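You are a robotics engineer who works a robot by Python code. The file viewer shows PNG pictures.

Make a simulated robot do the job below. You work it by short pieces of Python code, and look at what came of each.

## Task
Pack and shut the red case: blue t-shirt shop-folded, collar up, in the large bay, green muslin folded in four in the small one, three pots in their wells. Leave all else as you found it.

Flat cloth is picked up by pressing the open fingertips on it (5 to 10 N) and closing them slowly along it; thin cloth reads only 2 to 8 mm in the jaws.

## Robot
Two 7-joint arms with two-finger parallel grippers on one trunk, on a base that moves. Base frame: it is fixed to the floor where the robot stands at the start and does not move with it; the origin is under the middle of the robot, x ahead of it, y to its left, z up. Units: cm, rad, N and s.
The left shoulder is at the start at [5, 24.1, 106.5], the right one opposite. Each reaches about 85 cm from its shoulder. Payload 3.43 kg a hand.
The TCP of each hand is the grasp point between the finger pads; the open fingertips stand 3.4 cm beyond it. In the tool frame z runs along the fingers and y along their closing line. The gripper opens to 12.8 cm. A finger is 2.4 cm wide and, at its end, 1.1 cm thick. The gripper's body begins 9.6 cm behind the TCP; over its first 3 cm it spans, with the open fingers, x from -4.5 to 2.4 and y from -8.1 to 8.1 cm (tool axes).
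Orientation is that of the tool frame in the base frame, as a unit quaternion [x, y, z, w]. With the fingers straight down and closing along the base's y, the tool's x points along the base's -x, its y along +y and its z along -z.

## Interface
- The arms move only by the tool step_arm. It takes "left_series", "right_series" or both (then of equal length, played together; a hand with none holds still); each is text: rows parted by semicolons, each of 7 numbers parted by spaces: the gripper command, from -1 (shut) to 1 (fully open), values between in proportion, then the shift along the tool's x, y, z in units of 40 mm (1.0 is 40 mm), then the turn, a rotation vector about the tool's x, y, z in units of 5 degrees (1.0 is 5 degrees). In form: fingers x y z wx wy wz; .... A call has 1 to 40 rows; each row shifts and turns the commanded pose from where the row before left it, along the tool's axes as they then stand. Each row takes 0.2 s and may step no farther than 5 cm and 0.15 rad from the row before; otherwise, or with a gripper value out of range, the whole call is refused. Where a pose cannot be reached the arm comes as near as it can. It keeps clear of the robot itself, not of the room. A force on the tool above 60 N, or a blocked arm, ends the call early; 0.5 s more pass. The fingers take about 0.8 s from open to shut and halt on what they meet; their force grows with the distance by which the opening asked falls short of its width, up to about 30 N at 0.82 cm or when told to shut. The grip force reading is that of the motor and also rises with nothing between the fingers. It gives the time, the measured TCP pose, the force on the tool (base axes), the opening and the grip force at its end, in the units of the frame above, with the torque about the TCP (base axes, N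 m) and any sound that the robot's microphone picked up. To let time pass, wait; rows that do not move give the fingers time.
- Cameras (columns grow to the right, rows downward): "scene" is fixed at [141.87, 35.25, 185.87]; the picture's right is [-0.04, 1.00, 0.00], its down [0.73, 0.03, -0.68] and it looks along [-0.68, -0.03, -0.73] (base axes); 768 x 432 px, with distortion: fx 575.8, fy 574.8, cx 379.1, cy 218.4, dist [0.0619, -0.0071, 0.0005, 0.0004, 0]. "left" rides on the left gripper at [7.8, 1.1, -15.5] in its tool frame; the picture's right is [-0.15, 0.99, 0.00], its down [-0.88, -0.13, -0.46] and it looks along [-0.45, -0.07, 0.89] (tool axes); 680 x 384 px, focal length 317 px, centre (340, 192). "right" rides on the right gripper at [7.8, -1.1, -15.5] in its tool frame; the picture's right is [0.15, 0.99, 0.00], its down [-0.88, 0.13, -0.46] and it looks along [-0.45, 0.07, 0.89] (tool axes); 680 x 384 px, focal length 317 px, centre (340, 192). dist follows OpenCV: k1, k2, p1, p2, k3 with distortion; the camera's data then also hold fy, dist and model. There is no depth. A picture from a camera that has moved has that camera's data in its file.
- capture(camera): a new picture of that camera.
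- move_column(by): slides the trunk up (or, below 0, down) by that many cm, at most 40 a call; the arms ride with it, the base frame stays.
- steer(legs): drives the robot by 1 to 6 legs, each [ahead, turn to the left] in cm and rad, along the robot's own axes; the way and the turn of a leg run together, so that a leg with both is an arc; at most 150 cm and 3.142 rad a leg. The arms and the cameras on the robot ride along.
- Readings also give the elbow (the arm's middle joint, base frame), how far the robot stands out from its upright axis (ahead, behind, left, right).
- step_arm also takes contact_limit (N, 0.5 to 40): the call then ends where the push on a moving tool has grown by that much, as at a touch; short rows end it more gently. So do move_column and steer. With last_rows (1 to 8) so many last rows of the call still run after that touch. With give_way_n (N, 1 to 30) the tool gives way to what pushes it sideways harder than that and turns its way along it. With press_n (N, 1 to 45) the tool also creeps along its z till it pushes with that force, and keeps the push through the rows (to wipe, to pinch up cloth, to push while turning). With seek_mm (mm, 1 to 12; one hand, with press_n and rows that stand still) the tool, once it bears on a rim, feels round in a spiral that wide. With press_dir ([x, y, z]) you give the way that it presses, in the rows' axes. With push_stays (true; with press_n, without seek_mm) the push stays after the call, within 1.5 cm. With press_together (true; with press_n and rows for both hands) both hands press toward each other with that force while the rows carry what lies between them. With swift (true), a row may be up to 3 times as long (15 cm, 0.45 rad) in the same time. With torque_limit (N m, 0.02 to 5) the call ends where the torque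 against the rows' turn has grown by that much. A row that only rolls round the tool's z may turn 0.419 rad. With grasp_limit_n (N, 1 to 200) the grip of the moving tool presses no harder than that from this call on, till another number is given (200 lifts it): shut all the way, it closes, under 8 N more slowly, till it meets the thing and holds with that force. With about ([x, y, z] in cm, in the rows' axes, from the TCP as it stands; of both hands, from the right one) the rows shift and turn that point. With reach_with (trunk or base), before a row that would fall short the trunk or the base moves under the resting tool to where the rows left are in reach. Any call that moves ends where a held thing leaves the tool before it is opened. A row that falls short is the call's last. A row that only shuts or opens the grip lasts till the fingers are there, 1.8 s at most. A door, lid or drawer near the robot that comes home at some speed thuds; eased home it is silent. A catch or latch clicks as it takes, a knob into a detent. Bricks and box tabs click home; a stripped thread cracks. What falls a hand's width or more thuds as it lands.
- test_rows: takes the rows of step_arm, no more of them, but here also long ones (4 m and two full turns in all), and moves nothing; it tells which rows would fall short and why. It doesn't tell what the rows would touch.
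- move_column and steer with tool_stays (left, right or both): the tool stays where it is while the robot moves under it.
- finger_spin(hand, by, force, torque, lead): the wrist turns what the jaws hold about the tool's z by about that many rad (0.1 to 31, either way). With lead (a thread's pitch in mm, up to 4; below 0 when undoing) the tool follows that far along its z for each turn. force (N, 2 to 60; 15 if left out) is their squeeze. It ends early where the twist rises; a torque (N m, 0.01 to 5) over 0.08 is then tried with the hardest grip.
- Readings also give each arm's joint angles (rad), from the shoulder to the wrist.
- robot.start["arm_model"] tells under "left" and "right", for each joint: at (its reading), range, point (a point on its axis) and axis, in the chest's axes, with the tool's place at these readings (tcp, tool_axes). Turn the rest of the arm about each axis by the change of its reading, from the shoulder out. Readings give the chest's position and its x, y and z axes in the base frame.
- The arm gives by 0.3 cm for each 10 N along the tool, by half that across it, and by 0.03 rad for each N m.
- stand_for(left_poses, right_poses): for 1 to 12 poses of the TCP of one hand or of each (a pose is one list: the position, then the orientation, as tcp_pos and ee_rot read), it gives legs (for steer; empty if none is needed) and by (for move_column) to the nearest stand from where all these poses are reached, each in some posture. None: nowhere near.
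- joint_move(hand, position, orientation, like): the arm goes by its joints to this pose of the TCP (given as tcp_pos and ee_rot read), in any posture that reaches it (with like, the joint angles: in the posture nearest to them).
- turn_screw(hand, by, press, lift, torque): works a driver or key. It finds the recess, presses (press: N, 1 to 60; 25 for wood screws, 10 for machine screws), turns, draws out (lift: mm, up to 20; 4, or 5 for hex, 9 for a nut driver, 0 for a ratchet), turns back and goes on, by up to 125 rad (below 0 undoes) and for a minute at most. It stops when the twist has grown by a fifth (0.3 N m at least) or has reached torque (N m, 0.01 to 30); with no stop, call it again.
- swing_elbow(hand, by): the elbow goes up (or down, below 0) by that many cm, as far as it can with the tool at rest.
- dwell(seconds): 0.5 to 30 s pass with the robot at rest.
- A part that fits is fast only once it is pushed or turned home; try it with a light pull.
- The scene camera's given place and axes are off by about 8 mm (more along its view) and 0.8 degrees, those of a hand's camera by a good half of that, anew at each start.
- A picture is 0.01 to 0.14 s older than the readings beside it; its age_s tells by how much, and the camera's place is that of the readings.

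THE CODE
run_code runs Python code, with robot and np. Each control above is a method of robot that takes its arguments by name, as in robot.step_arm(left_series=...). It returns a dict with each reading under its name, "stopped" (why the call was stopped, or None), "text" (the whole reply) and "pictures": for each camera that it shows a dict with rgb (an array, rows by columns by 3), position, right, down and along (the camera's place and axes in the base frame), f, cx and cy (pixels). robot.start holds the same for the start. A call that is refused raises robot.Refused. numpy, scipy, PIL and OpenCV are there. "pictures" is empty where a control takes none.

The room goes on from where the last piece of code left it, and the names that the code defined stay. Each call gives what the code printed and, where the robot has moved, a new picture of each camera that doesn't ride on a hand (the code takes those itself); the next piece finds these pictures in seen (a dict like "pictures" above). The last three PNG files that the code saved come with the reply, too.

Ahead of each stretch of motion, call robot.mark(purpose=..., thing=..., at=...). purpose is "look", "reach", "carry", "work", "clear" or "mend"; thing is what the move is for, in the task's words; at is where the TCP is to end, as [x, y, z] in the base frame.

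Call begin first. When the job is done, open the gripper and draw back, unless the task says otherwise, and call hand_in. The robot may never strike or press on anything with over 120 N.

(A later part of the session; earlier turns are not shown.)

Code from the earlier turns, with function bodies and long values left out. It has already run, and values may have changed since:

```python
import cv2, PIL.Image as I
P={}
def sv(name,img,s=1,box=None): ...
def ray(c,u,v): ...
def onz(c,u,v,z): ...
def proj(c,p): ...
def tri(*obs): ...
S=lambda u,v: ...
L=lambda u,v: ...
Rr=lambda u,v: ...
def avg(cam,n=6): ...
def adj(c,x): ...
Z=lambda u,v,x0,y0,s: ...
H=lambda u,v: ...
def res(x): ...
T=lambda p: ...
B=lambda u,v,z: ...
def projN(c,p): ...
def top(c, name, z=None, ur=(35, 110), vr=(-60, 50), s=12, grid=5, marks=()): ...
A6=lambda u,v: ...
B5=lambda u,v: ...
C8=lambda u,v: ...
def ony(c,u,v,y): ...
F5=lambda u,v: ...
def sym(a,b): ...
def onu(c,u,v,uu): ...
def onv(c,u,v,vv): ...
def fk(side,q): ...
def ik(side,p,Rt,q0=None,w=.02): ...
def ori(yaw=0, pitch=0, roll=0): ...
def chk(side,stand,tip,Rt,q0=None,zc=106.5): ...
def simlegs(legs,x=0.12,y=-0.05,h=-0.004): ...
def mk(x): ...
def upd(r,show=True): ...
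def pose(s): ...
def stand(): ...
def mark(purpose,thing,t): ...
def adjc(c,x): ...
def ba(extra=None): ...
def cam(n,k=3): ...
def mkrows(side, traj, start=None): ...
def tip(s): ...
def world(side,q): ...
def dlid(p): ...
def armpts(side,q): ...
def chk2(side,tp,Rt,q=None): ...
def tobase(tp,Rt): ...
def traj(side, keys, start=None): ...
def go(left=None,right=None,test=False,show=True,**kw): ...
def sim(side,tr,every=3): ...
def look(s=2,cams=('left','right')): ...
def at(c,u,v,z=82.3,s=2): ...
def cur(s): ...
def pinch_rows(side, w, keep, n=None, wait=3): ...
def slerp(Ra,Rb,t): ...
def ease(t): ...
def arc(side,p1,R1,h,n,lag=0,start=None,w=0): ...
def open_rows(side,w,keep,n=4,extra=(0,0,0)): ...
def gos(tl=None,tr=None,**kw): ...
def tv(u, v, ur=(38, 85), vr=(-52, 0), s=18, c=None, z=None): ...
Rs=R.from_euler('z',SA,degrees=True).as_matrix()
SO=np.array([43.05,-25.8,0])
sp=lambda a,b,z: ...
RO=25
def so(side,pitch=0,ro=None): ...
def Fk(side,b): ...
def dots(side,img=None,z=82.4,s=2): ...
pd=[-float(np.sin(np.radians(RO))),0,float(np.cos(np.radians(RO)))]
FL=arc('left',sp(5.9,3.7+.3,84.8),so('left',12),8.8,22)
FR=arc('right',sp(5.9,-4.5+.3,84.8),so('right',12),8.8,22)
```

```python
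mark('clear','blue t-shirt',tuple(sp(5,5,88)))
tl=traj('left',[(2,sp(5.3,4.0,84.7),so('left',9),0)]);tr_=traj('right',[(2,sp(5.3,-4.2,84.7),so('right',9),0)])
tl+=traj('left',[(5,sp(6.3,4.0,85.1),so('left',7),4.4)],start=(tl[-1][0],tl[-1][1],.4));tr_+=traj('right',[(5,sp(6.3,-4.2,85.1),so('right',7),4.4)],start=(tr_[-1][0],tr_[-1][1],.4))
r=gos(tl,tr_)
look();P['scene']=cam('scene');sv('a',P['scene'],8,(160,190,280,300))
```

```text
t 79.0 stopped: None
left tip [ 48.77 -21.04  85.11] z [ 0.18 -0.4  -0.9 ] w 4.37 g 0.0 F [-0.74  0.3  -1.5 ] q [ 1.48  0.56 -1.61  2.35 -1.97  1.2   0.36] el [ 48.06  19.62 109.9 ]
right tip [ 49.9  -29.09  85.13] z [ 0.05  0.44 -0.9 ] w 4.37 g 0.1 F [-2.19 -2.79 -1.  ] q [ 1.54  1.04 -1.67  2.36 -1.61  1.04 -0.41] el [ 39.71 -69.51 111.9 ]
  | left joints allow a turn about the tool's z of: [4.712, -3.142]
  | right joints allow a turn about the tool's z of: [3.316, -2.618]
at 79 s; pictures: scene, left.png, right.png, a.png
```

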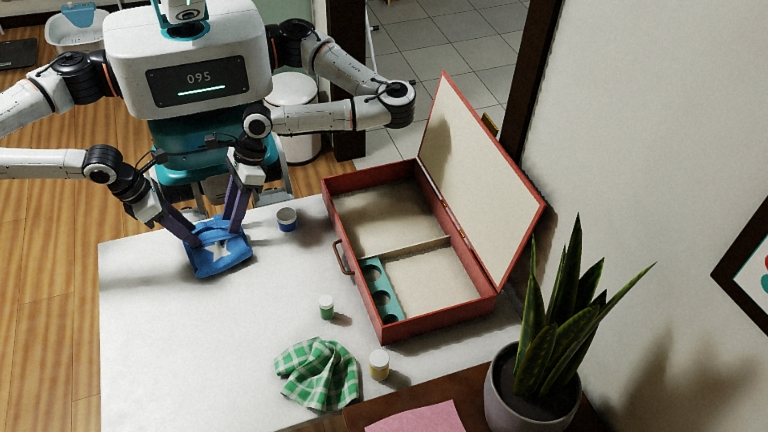

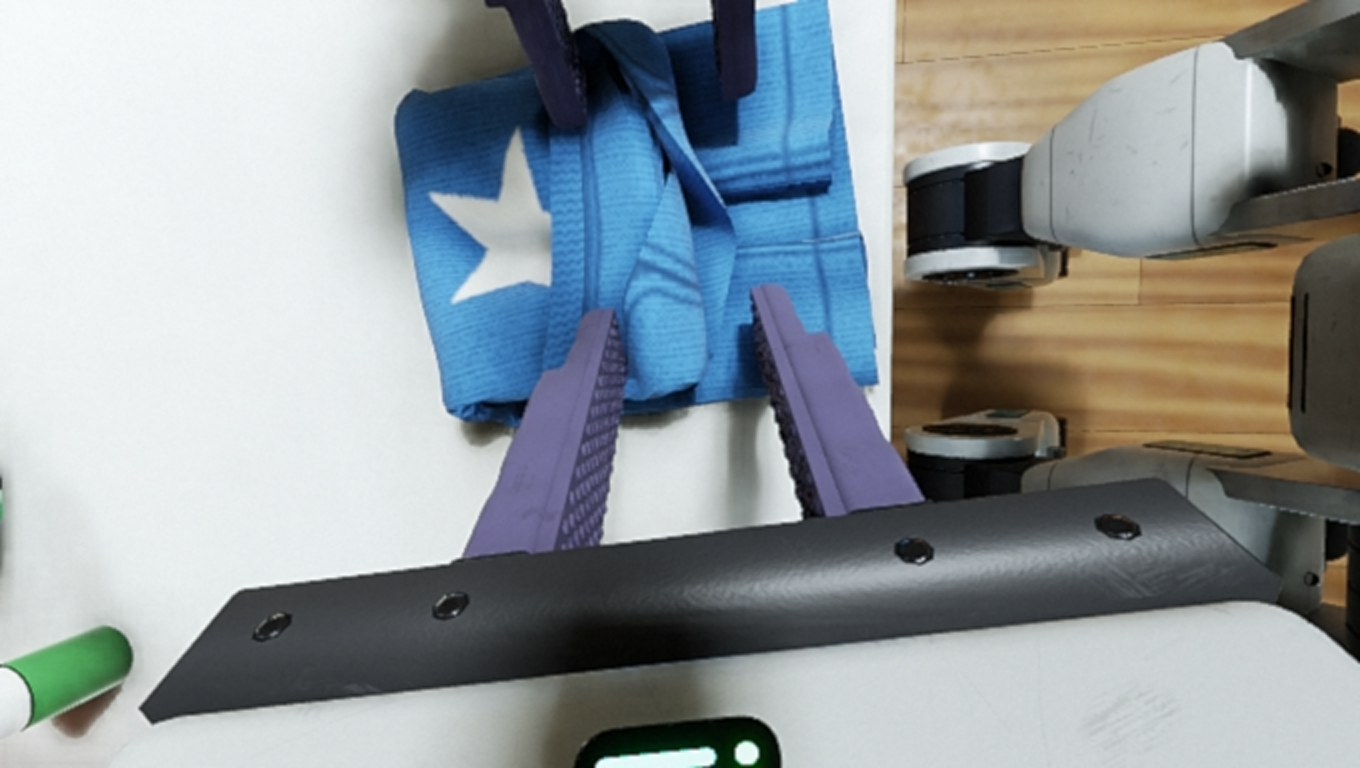

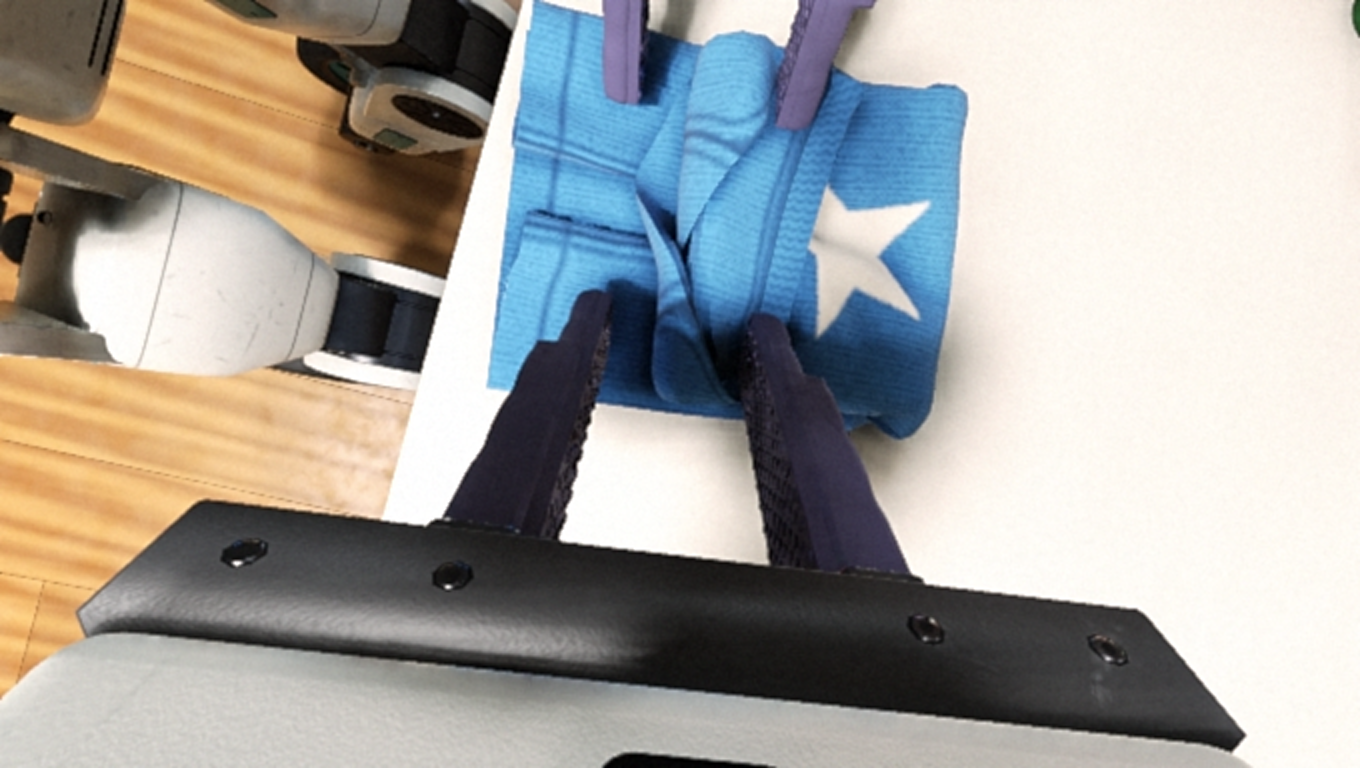

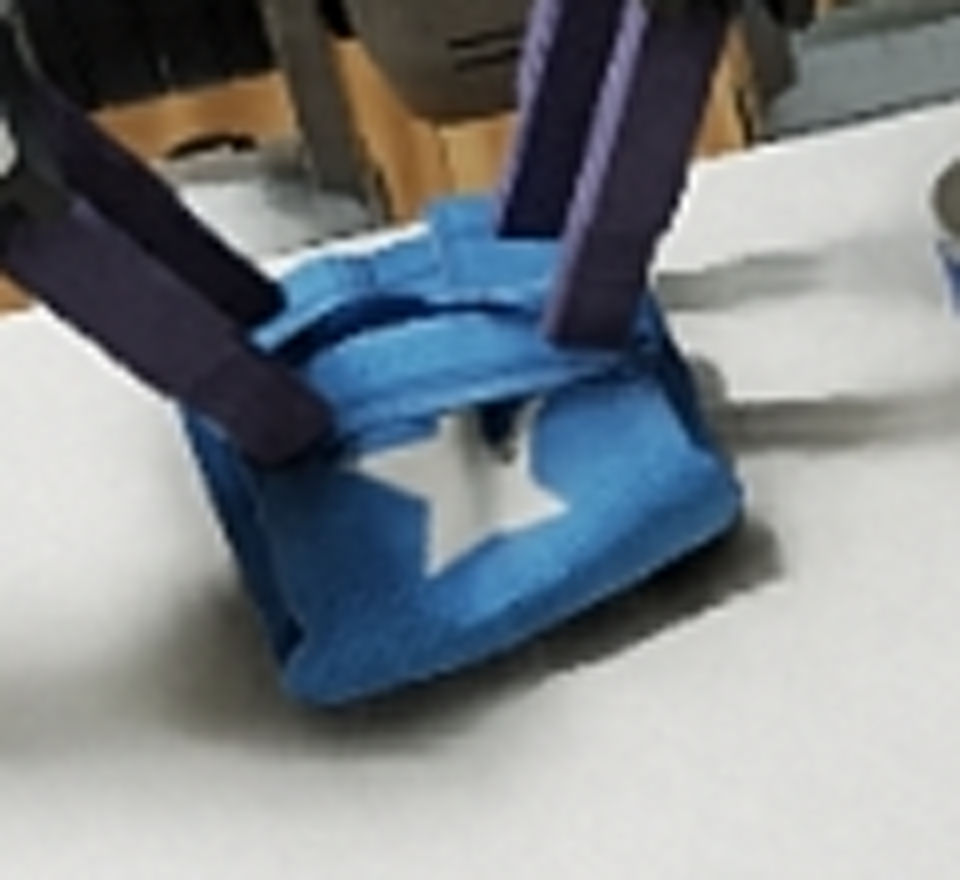

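```python
SP=lambda p:Rs.T@(p-SO)
def t2(a,b): 
    p,e=tri((P['left'],*H(*a)),(P['right'],*H(*b)));return SP(T(p)),e
for n,a,b in [('star',(430,193),(918,319)),('star',(452,304),(930,200)),('star',(517,127),(817,338)),('sleeve',(728,218),(637,190)),('V',(668,165),(682,248)),('hem',(863,233),(513,147)),('flap',(828,190),(526,212))]: print(n,*t2(a,b))
def sweep(cams,ur,vr,zs,s=10,win=9):
    cost=[]
    for z in zs:
        ims=[cv2.cvtColor(top(c,None,z,ur,vr,s,0),cv2.COLOR_RGB2GRAY).astype(np.float32) for c in cams]
        ims=[i-cv2.GaussianBlur(i,(0,0),win) for i in ims];G=lambda x:cv2.GaussianBlur(x,(0,0),win/2)
        cost.append(sum(G(ims[i]*ims[j])/np.sqrt(G(ims[i]**2)*G(ims[j]**2)+1) for i in range(len(ims)) for j in range(i)))
    cost=np.array(cost);return np.array(zs)[cost.argmax(0)],cost.max(0)
zz,cc=sweep([P['left'],P['right']],(40,62),(-34,-16),np.arange(82,88,.1),s=16,win=10)
np.set_printoptions(linewidth=220,precision=1)
print('v:',np.arange(-17,-34,-1.0))
for u in range(61,41,-1): print(u,np.array([zz[int((62-u)*16),int((-16-v)*16)]-82.1 if cc[int((62-u)*16),int((-16-v)*16)]>.6 else np.nan for v in range(-17,-34,-1)]))
np.set_printoptions(linewidth=150,precision=2)
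top(P['left'],'a',85,(40,62),(-34,-16),36,2);top(P['right'],'b',85,(40,62),(-34,-16),36,2)
```

```text
star [14.93 -2.21 84.95] [0.18, 0.18]
star [14.49  1.92 85.35] [0.18, 0.18]
star [10.91 -3.49 85.72] [0.16, 0.16]
sleeve [ 4.34  0.57 84.71] [0.11, 0.11]
V [ 5.95 -1.25 85.65] [0.12, 0.12]
hem [ 0.    1.61 83.33] [0.14, 0.14]
flap [ 0.76 -0.29 82.26] [0.01, 0.01]
v: [-17. -18. -19. -20. -21. -22. -23. -24. -25. -26. -27. -28. -29. -30. -31. -32. -33.]
61 [ nan -0.1 -0.1  0.4  0.8  1.   1.4  1.5  1.6  2.2  2.2  2.8  2.8  2.   1.4  1.2  1. ]
60 [1.  1.2 1.4 1.9 2.3 2.6 2.9 3.1 3.1 3.8 4.2 4.3 0.6 0.8 2.6 1.8 1.9]
59 [2.4 2.8 3.  3.4 3.8 4.1 4.5 4.7 4.6 5.3 1.9 5.8 1.9 1.4 4.7 2.9 nan]
58 [3.3 4.2 4.7 4.9 5.2 5.6 5.8 5.8 5.8 nan 3.4 3.6 3.  nan 3.3 nan 3.3]
57 [3.9 5.3 5.8 nan 3.5 2.8 1.8 3.1 3.3 3.2 3.2 2.9 3.2 nan 4.8 nan 4.1]
56 [nan 1.4 nan nan 1.8 2.5 2.3 nan 3.1 3.1 3.3 2.3 3.4 nan nan 5.2 nan]
55 [4.7 nan nan 1.9 0.2 2.2 2.2 2.3 2.7 2.3 5.6 5.4 nan nan nan nan nan]
54 [1.8 2.5 nan 2.5 1.6 2.9 2.9 5.7 4.1 nan nan nan nan nan 1.9 nan nan]
53 [ nan  nan  4.3  nan  nan  0.7  0.6 -0.1  nan  nan  nan  5.6  0.4  nan  nan  nan  0.4]
52 [nan nan nan nan 4.1 nan 0.9 0.2 nan nan 0.4 2.8 2.1 3.  2.7 2.4 0.5]
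51 [0.8 0.9 nan 4.  nan nan 3.3 2.5 nan 2.5 3.6 nan 5.3 nan 2.5 2.4 0.3]
50 [ 1.   1.3  nan  1.6  2.9  nan  nan  3.5  nan  5.6  5.2  4.8  nan  nan  0.9  1.  -0.1]
49 [ 0.7  5.3  5.4  0.5  3.7  nan  nan  4.   nan  nan  5.4  nan  nan  2.5  0.9  0.9 -0.1]
48 [-0.1  0.5  5.3  5.4  nan  nan  0.4  nan  2.8  4.5  1.3  1.1  5.   nan  nan  0.8 -0.1]
47 [ 1.3  nan -0.1 -0.1  0.7  nan  nan  nan  0.5  4.6  1.4  nan  2.9  1.5  1.9  2.7  1.3]
46 [nan nan 5.1 nan nan nan nan 1.6 0.5 0.4 1.6 0.  1.9 5.1 5.1 3.6 1.7]
45 [ nan  nan  nan  nan  nan  1.2  nan  nan  0.4  0.5  1.5 -0.1  nan  nan  nan  nan  nan]
44 [ nan  nan  nan  nan  nan  nan  nan  0.9  nan  0.4  0.4 -0.1  nan  nan  nan  nan  nan]
43 [ nan  nan  nan  nan  nan  nan  nan  nan  3.5  3.5  3.   3.1  2.3  2.1  0.4 -0.1  nan]
42 [ nan  nan  nan  nan  nan  nan -0.1  nan  nan  nan -0.1 -0.1  nan  5.   4.7  nan  nan]
at 79 s; pictures: a.png, b.png
```

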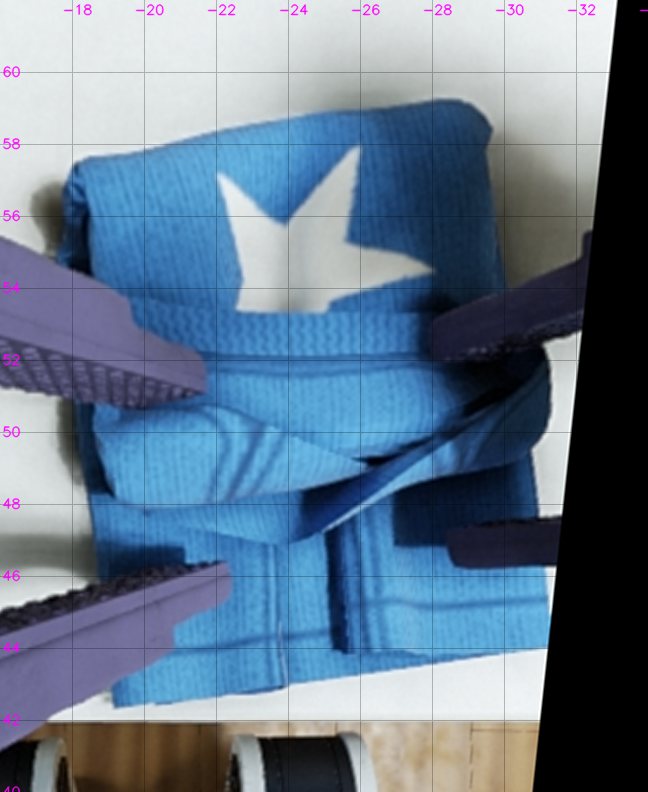

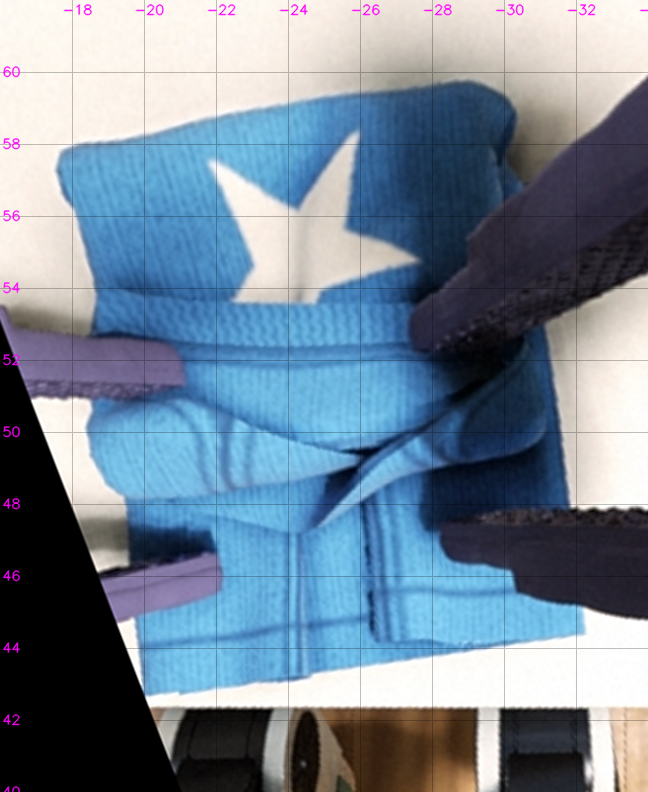

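```python
mark('work','blue t-shirt',tuple(sp(8,5,90)))
def K(side,b): return [(3,sp(6.2,b,87.4),so(side,4),4.6),(7,sp(8.2,b,87.6),so(side,0),8.4)]
r=gos(traj('left',K('left',3.8)),traj('right',K('right',-4.0)))
look();P['scene']=cam('scene');sv('a',P['scene'],8,(160,190,280,300))
```

```text
t 80.7 stopped: None
left tip [ 50.7  -20.93  87.58] z [ 0.05 -0.42 -0.91] w 8.37 g 0.1 F [ 0.39 -0.37 -1.8 ] q [ 1.5   0.59 -1.52  2.2  -1.67  1.19  0.16] el [ 47.69  20.31 110.8 ]
right tip [ 51.72 -28.67  87.52] z [-0.05  0.42 -0.91] w 8.37 g 0.0 F [-4.12 -2.77  0.8 ] q [ 1.59  0.95 -1.61  2.19 -1.38  1.16 -0.49] el [ 41.99 -67.83 112.8 ]
  | left joints allow a turn about the tool's z of: [3.142, -2.793]
  | right joints allow a turn about the tool's z of: [3.491, -2.443]
at 82 s; pictures: scene, left.png, right.png, a.png
```

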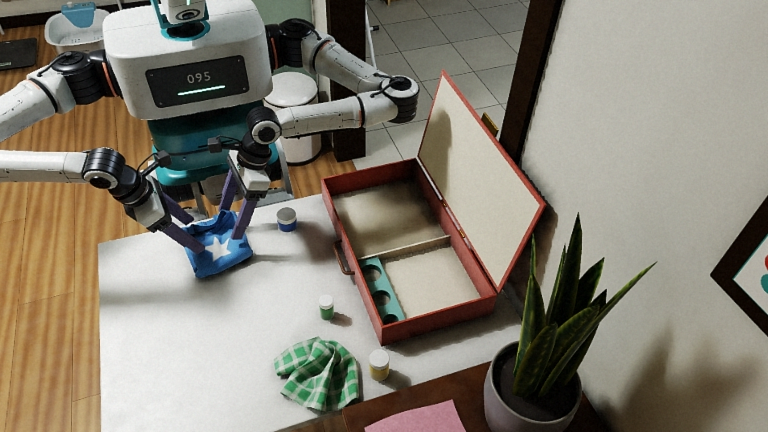

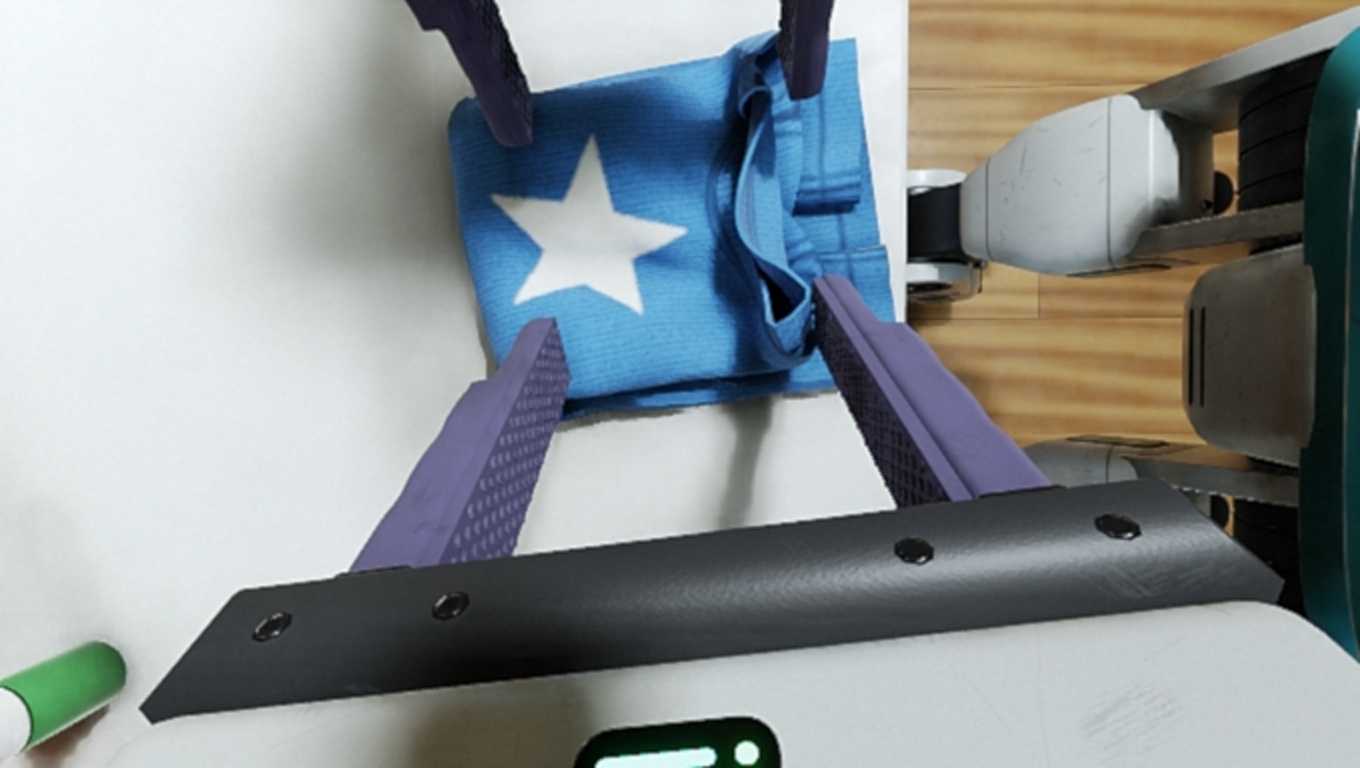

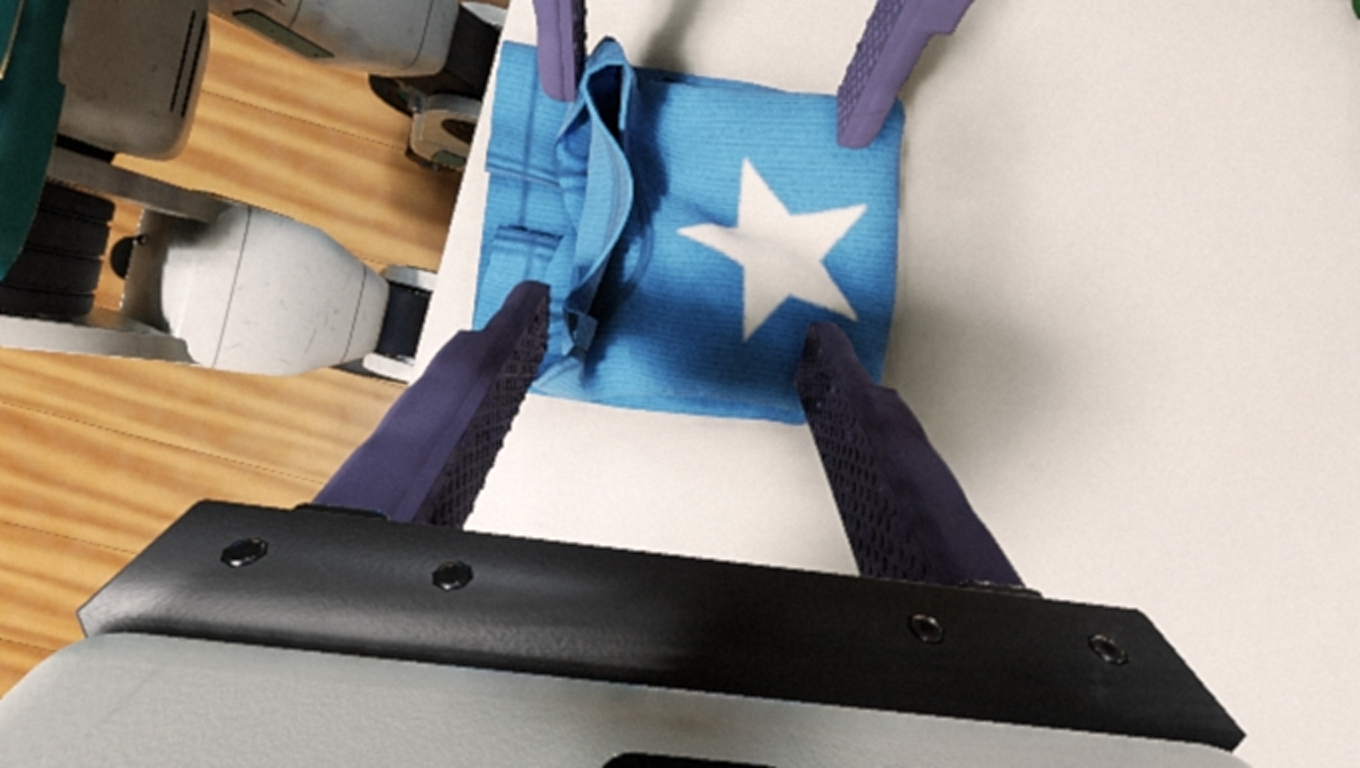

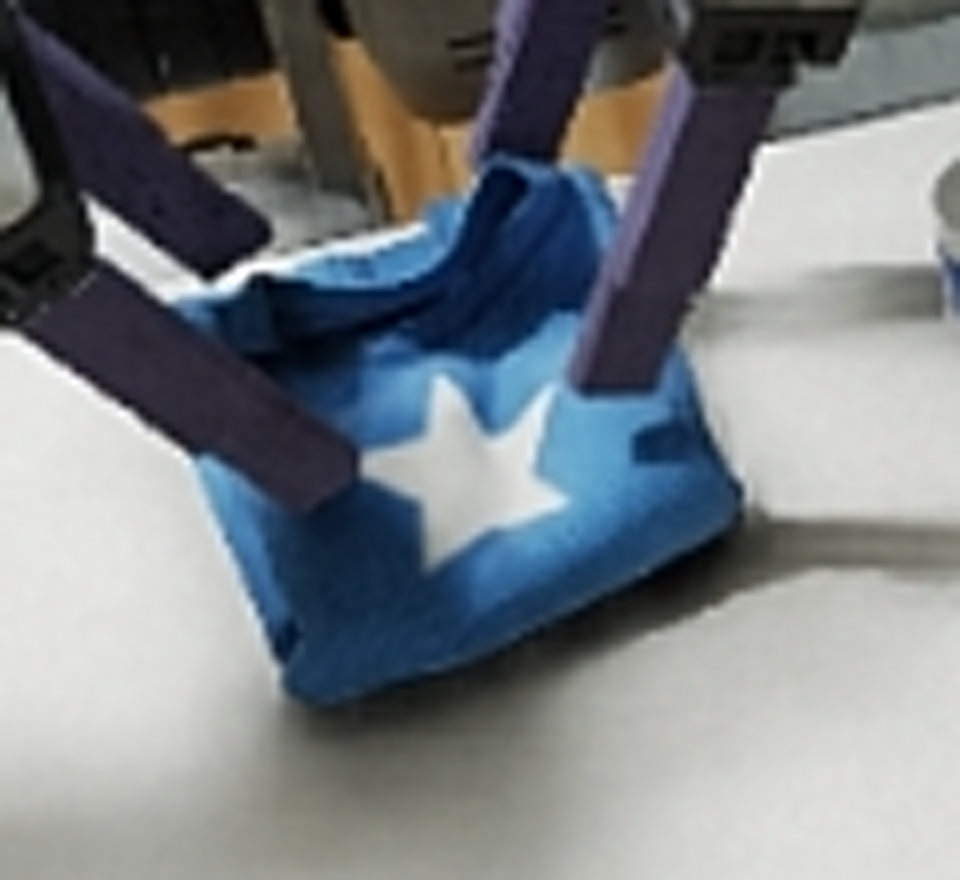

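```python
mark('work','blue t-shirt',tuple(sp(-1,5,88)))
def K(side,b): return [(5,sp(3.4,b,85.9),so(side,-5),6.2),(11,sp(-1.2,b,84.7),so(side,-12),4.6)]
r=gos(traj('left',K('left',3.6)),traj('right',K('right',-3.8)))
look();P['scene']=cam('scene');sv('a',P['scene'],8,(160,190,280,300))
```

```text
t 84.2 stopped: None
left tip [ 41.33 -22.32  84.68] z [-0.13 -0.44 -0.89] w 4.58 g 0.0 F [ 2.25 -1.11 -1.9 ] q [ 1.41  0.57 -1.57  2.32 -1.68  1.12  0.34] el [ 47.84  19.6  108.  ]
right tip [ 42.28 -29.73  84.76] z [-0.24  0.39 -0.89] w 4.58 g 0.1 F [ 0.49 -1.48 -0.1 ] q [ 1.52  1.02 -1.67  2.35 -1.33  1.15 -0.41] el [ 40.31 -69.1  111.4 ]
  | left joints allow a turn about the tool's z of: [3.316, -2.618]
  | right joints allow a turn about the tool's z of: [3.491, -2.618]
at 85 s; pictures: scene, left.png, right.png, a.png
```

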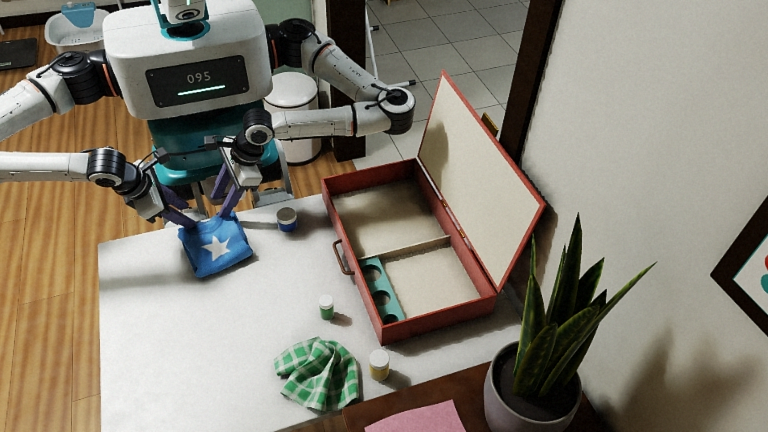

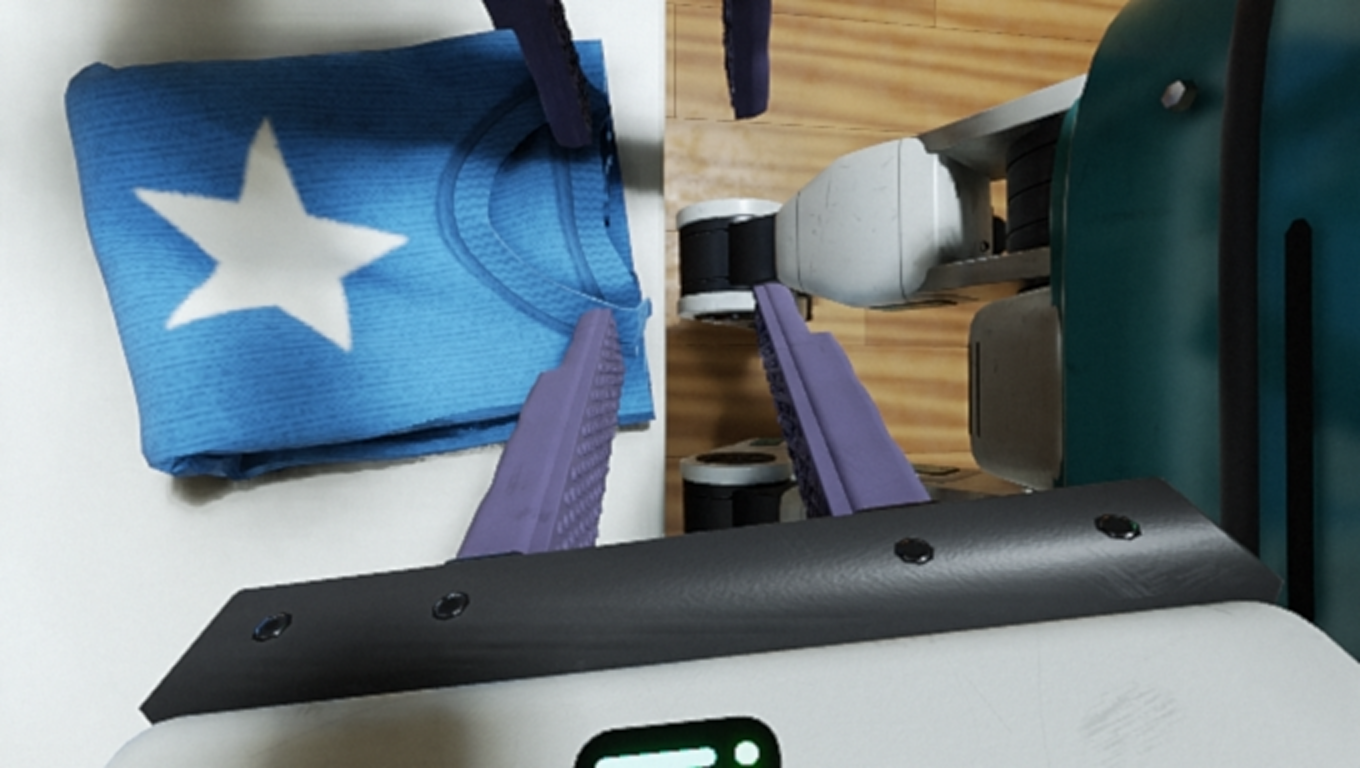

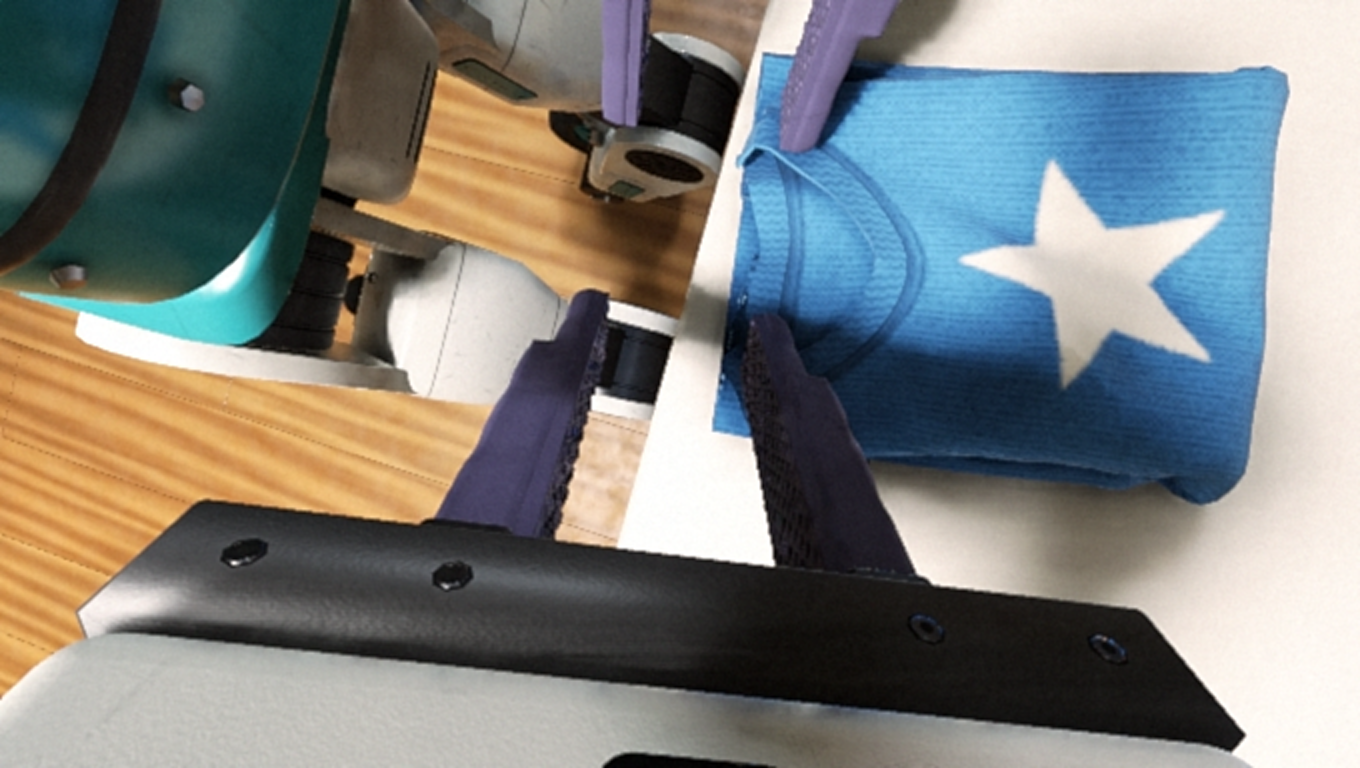

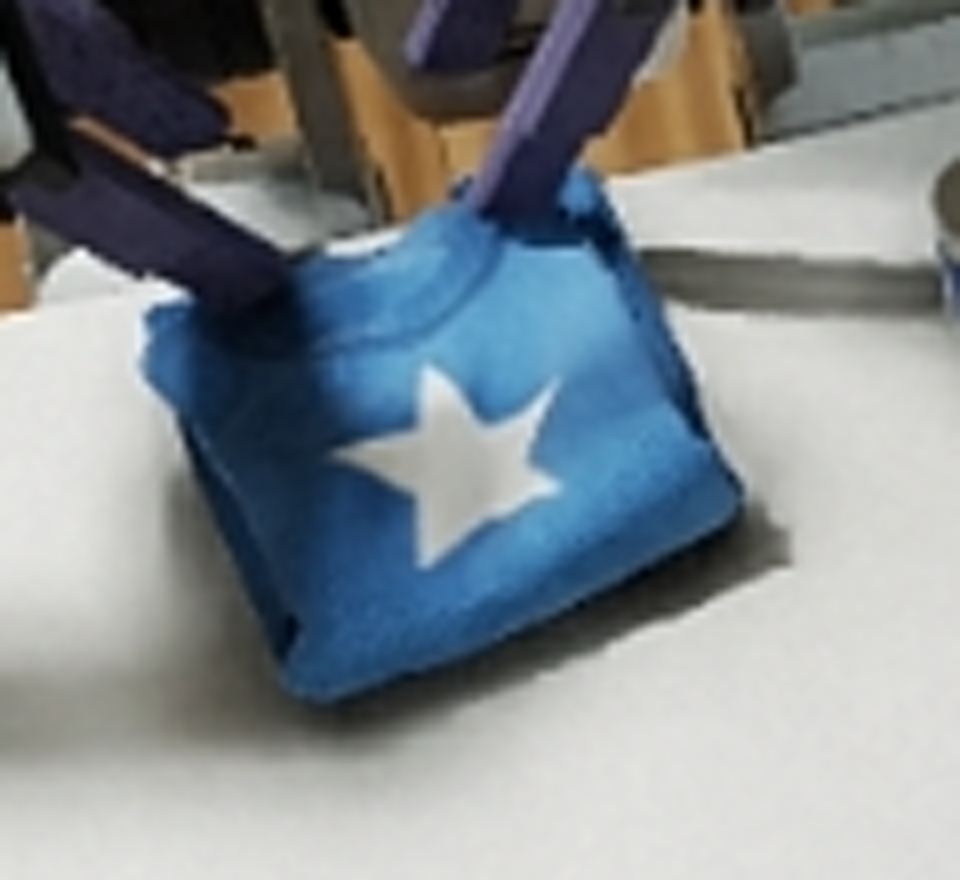

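```python
mark('reach','blue t-shirt',tuple(sp(14.9,0,91)))
Lk=[(4,sp(-1.6,4.2,88),so('left',-12),5),(10,sp(9,2.5,90),so('left',-9,12),5.4),(15,sp(14.8,0,87.8),so('left',-7,0),5.4)]
Rk=[(4,sp(-1.6,-5.5,88),so('right',-12),5),(10,(50,-42,93),ori(-72,-4,16),5),(15,(56,-46,96),ori(-55,0,5),5)]
r=gos(traj('left',Lk),traj('right',Rk))
look();dots('left',z=83.5);P['scene']=cam('scene');top(P['scene'],'a',z=83.3,ur=(40,66),vr=(-38,-12),s=30,grid=2)
```

```text
t 88.4 stopped: None
left tip [ 57.68 -23.94  87.86] z [-0.12 -0.02 -0.99] w 5.46 g 0.0 F [-0.43  0.28 -2.  ] q [ 1.64  0.08 -1.59  1.44 -1.38  1.58 -0.1 ] el [ 52.15   5.29 114.6 ]
right tip [ 56.03 -46.04  95.97] z [-0.    0.08 -1.  ] w 4.89 g 0.1 F [-0.56 -0.32 -0.2 ] q [ 1.82  1.12 -1.51  2.02 -1.29  1.71 -1.23] el [ 37.26 -70.8  116.3 ]
  | left joints allow a turn about the tool's z of: [2.793, -3.142]
  | right joints allow a turn about the tool's z of: [4.189, -1.745]
at 88 s; pictures: scene, right.png, left.png, a.png
```

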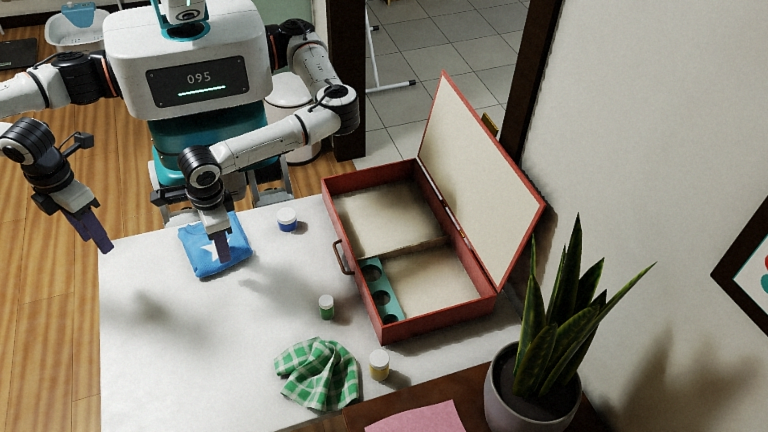

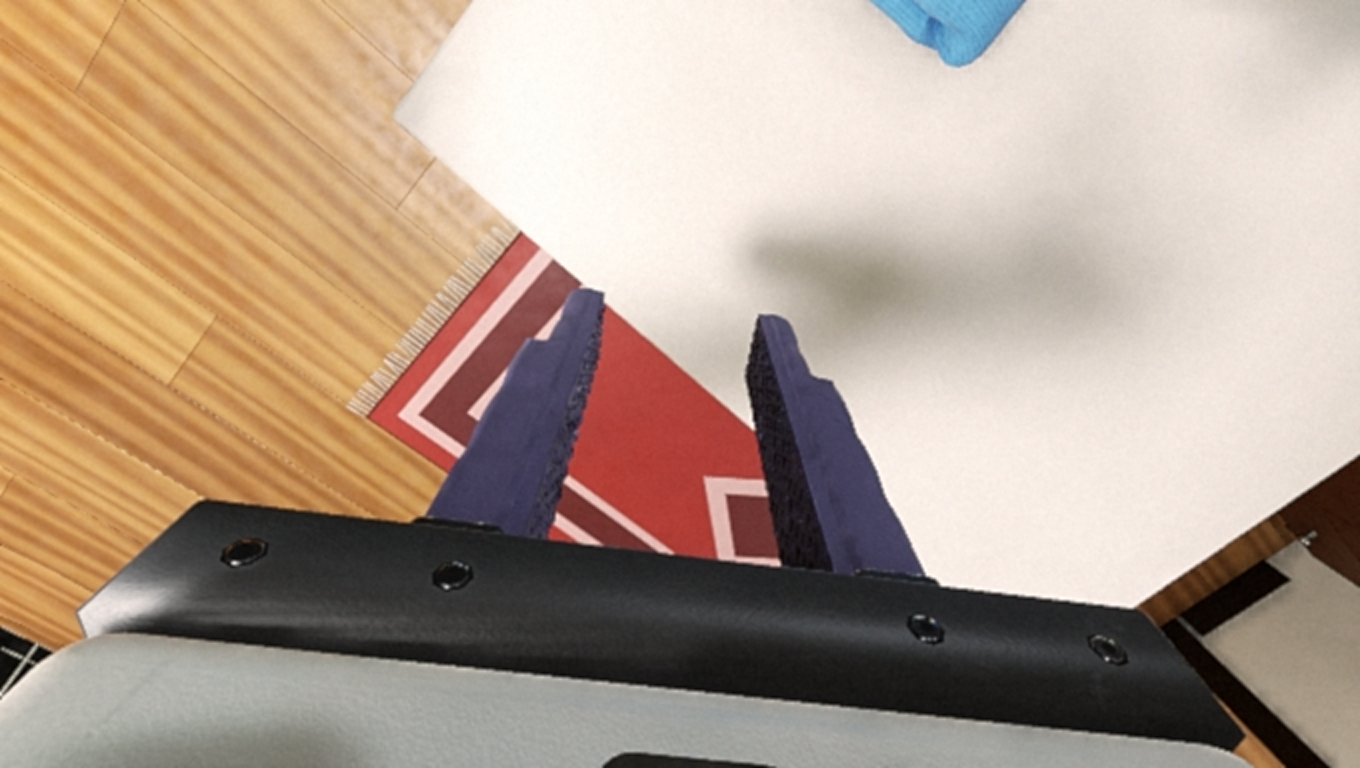

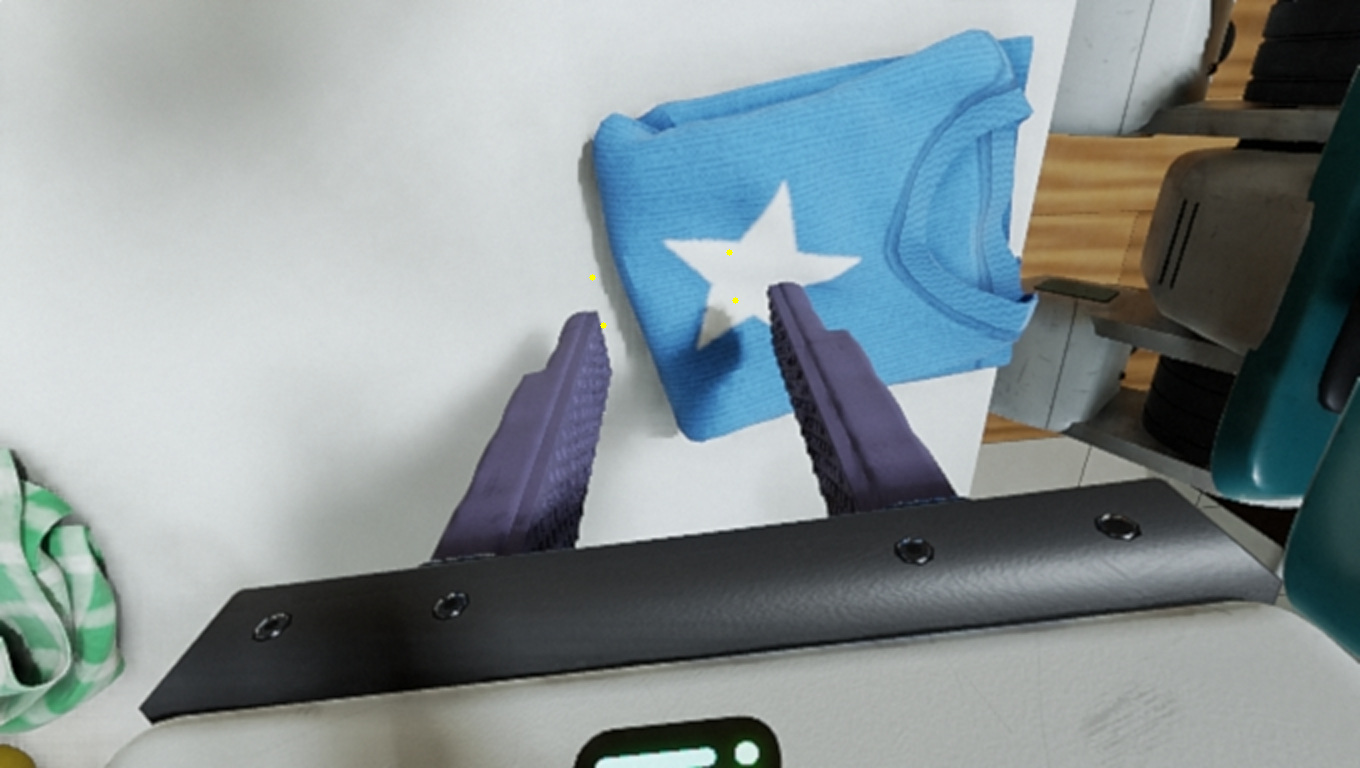

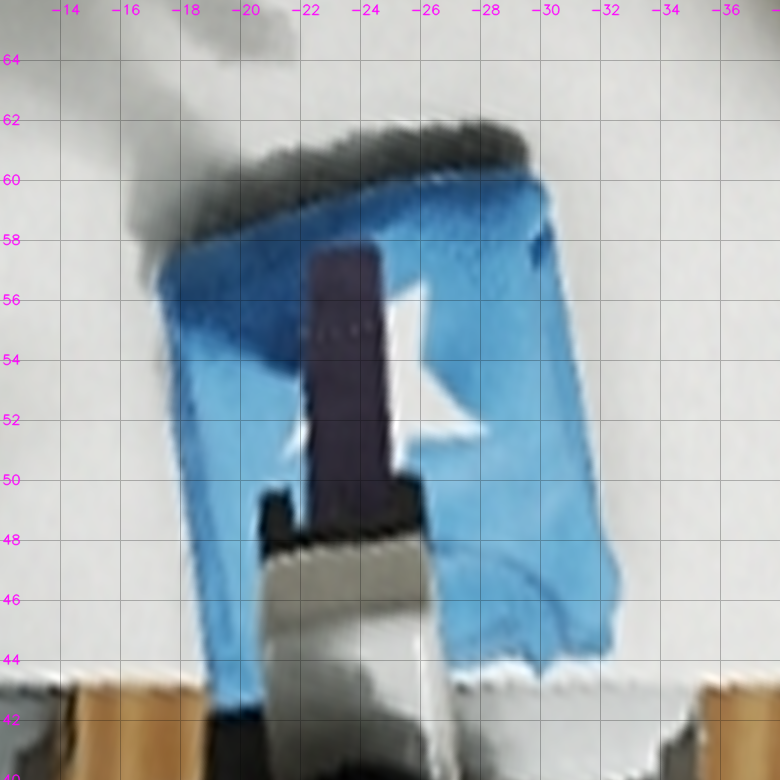

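```python
r=gos(traj('left',[(6,sp(14.7,0,83.1),so('left',-7,0),5.4)]),None,show=False)
mark('carry','blue t-shirt',tuple(sp(13,0,86)))
r=go(pinch_rows('left',5.4,1,10,2),None,press_n=7)
look(cams=['left']);P['scene']=cam('scene');sv('a',P['scene'],8,(160,190,280,300))
```

```text
t 93.4 stopped: None
left tip [ 55.31 -24.18  82.78] z [-0.12 -0.02 -0.99] w 0.86 g 29.4 F [3.19 0.45 5.9 ] q [ 1.56  0.09 -1.65  1.54 -1.46  1.49 -0.02] el [ 52.21   5.7  112.1 ]
right tip [ 56.01 -46.02  95.97] z [-0.    0.08 -1.  ] w 4.89 g 0.0 F [-0.41  0.05 -0.3 ] q [ 1.82  1.12 -1.51  2.02 -1.29  1.71 -1.23] el [ 37.26 -70.8  116.3 ]
  | left joints allow a turn about the tool's z of: [2.967, -3.316]
at 93 s; pictures: scene, left.png, a.png
```

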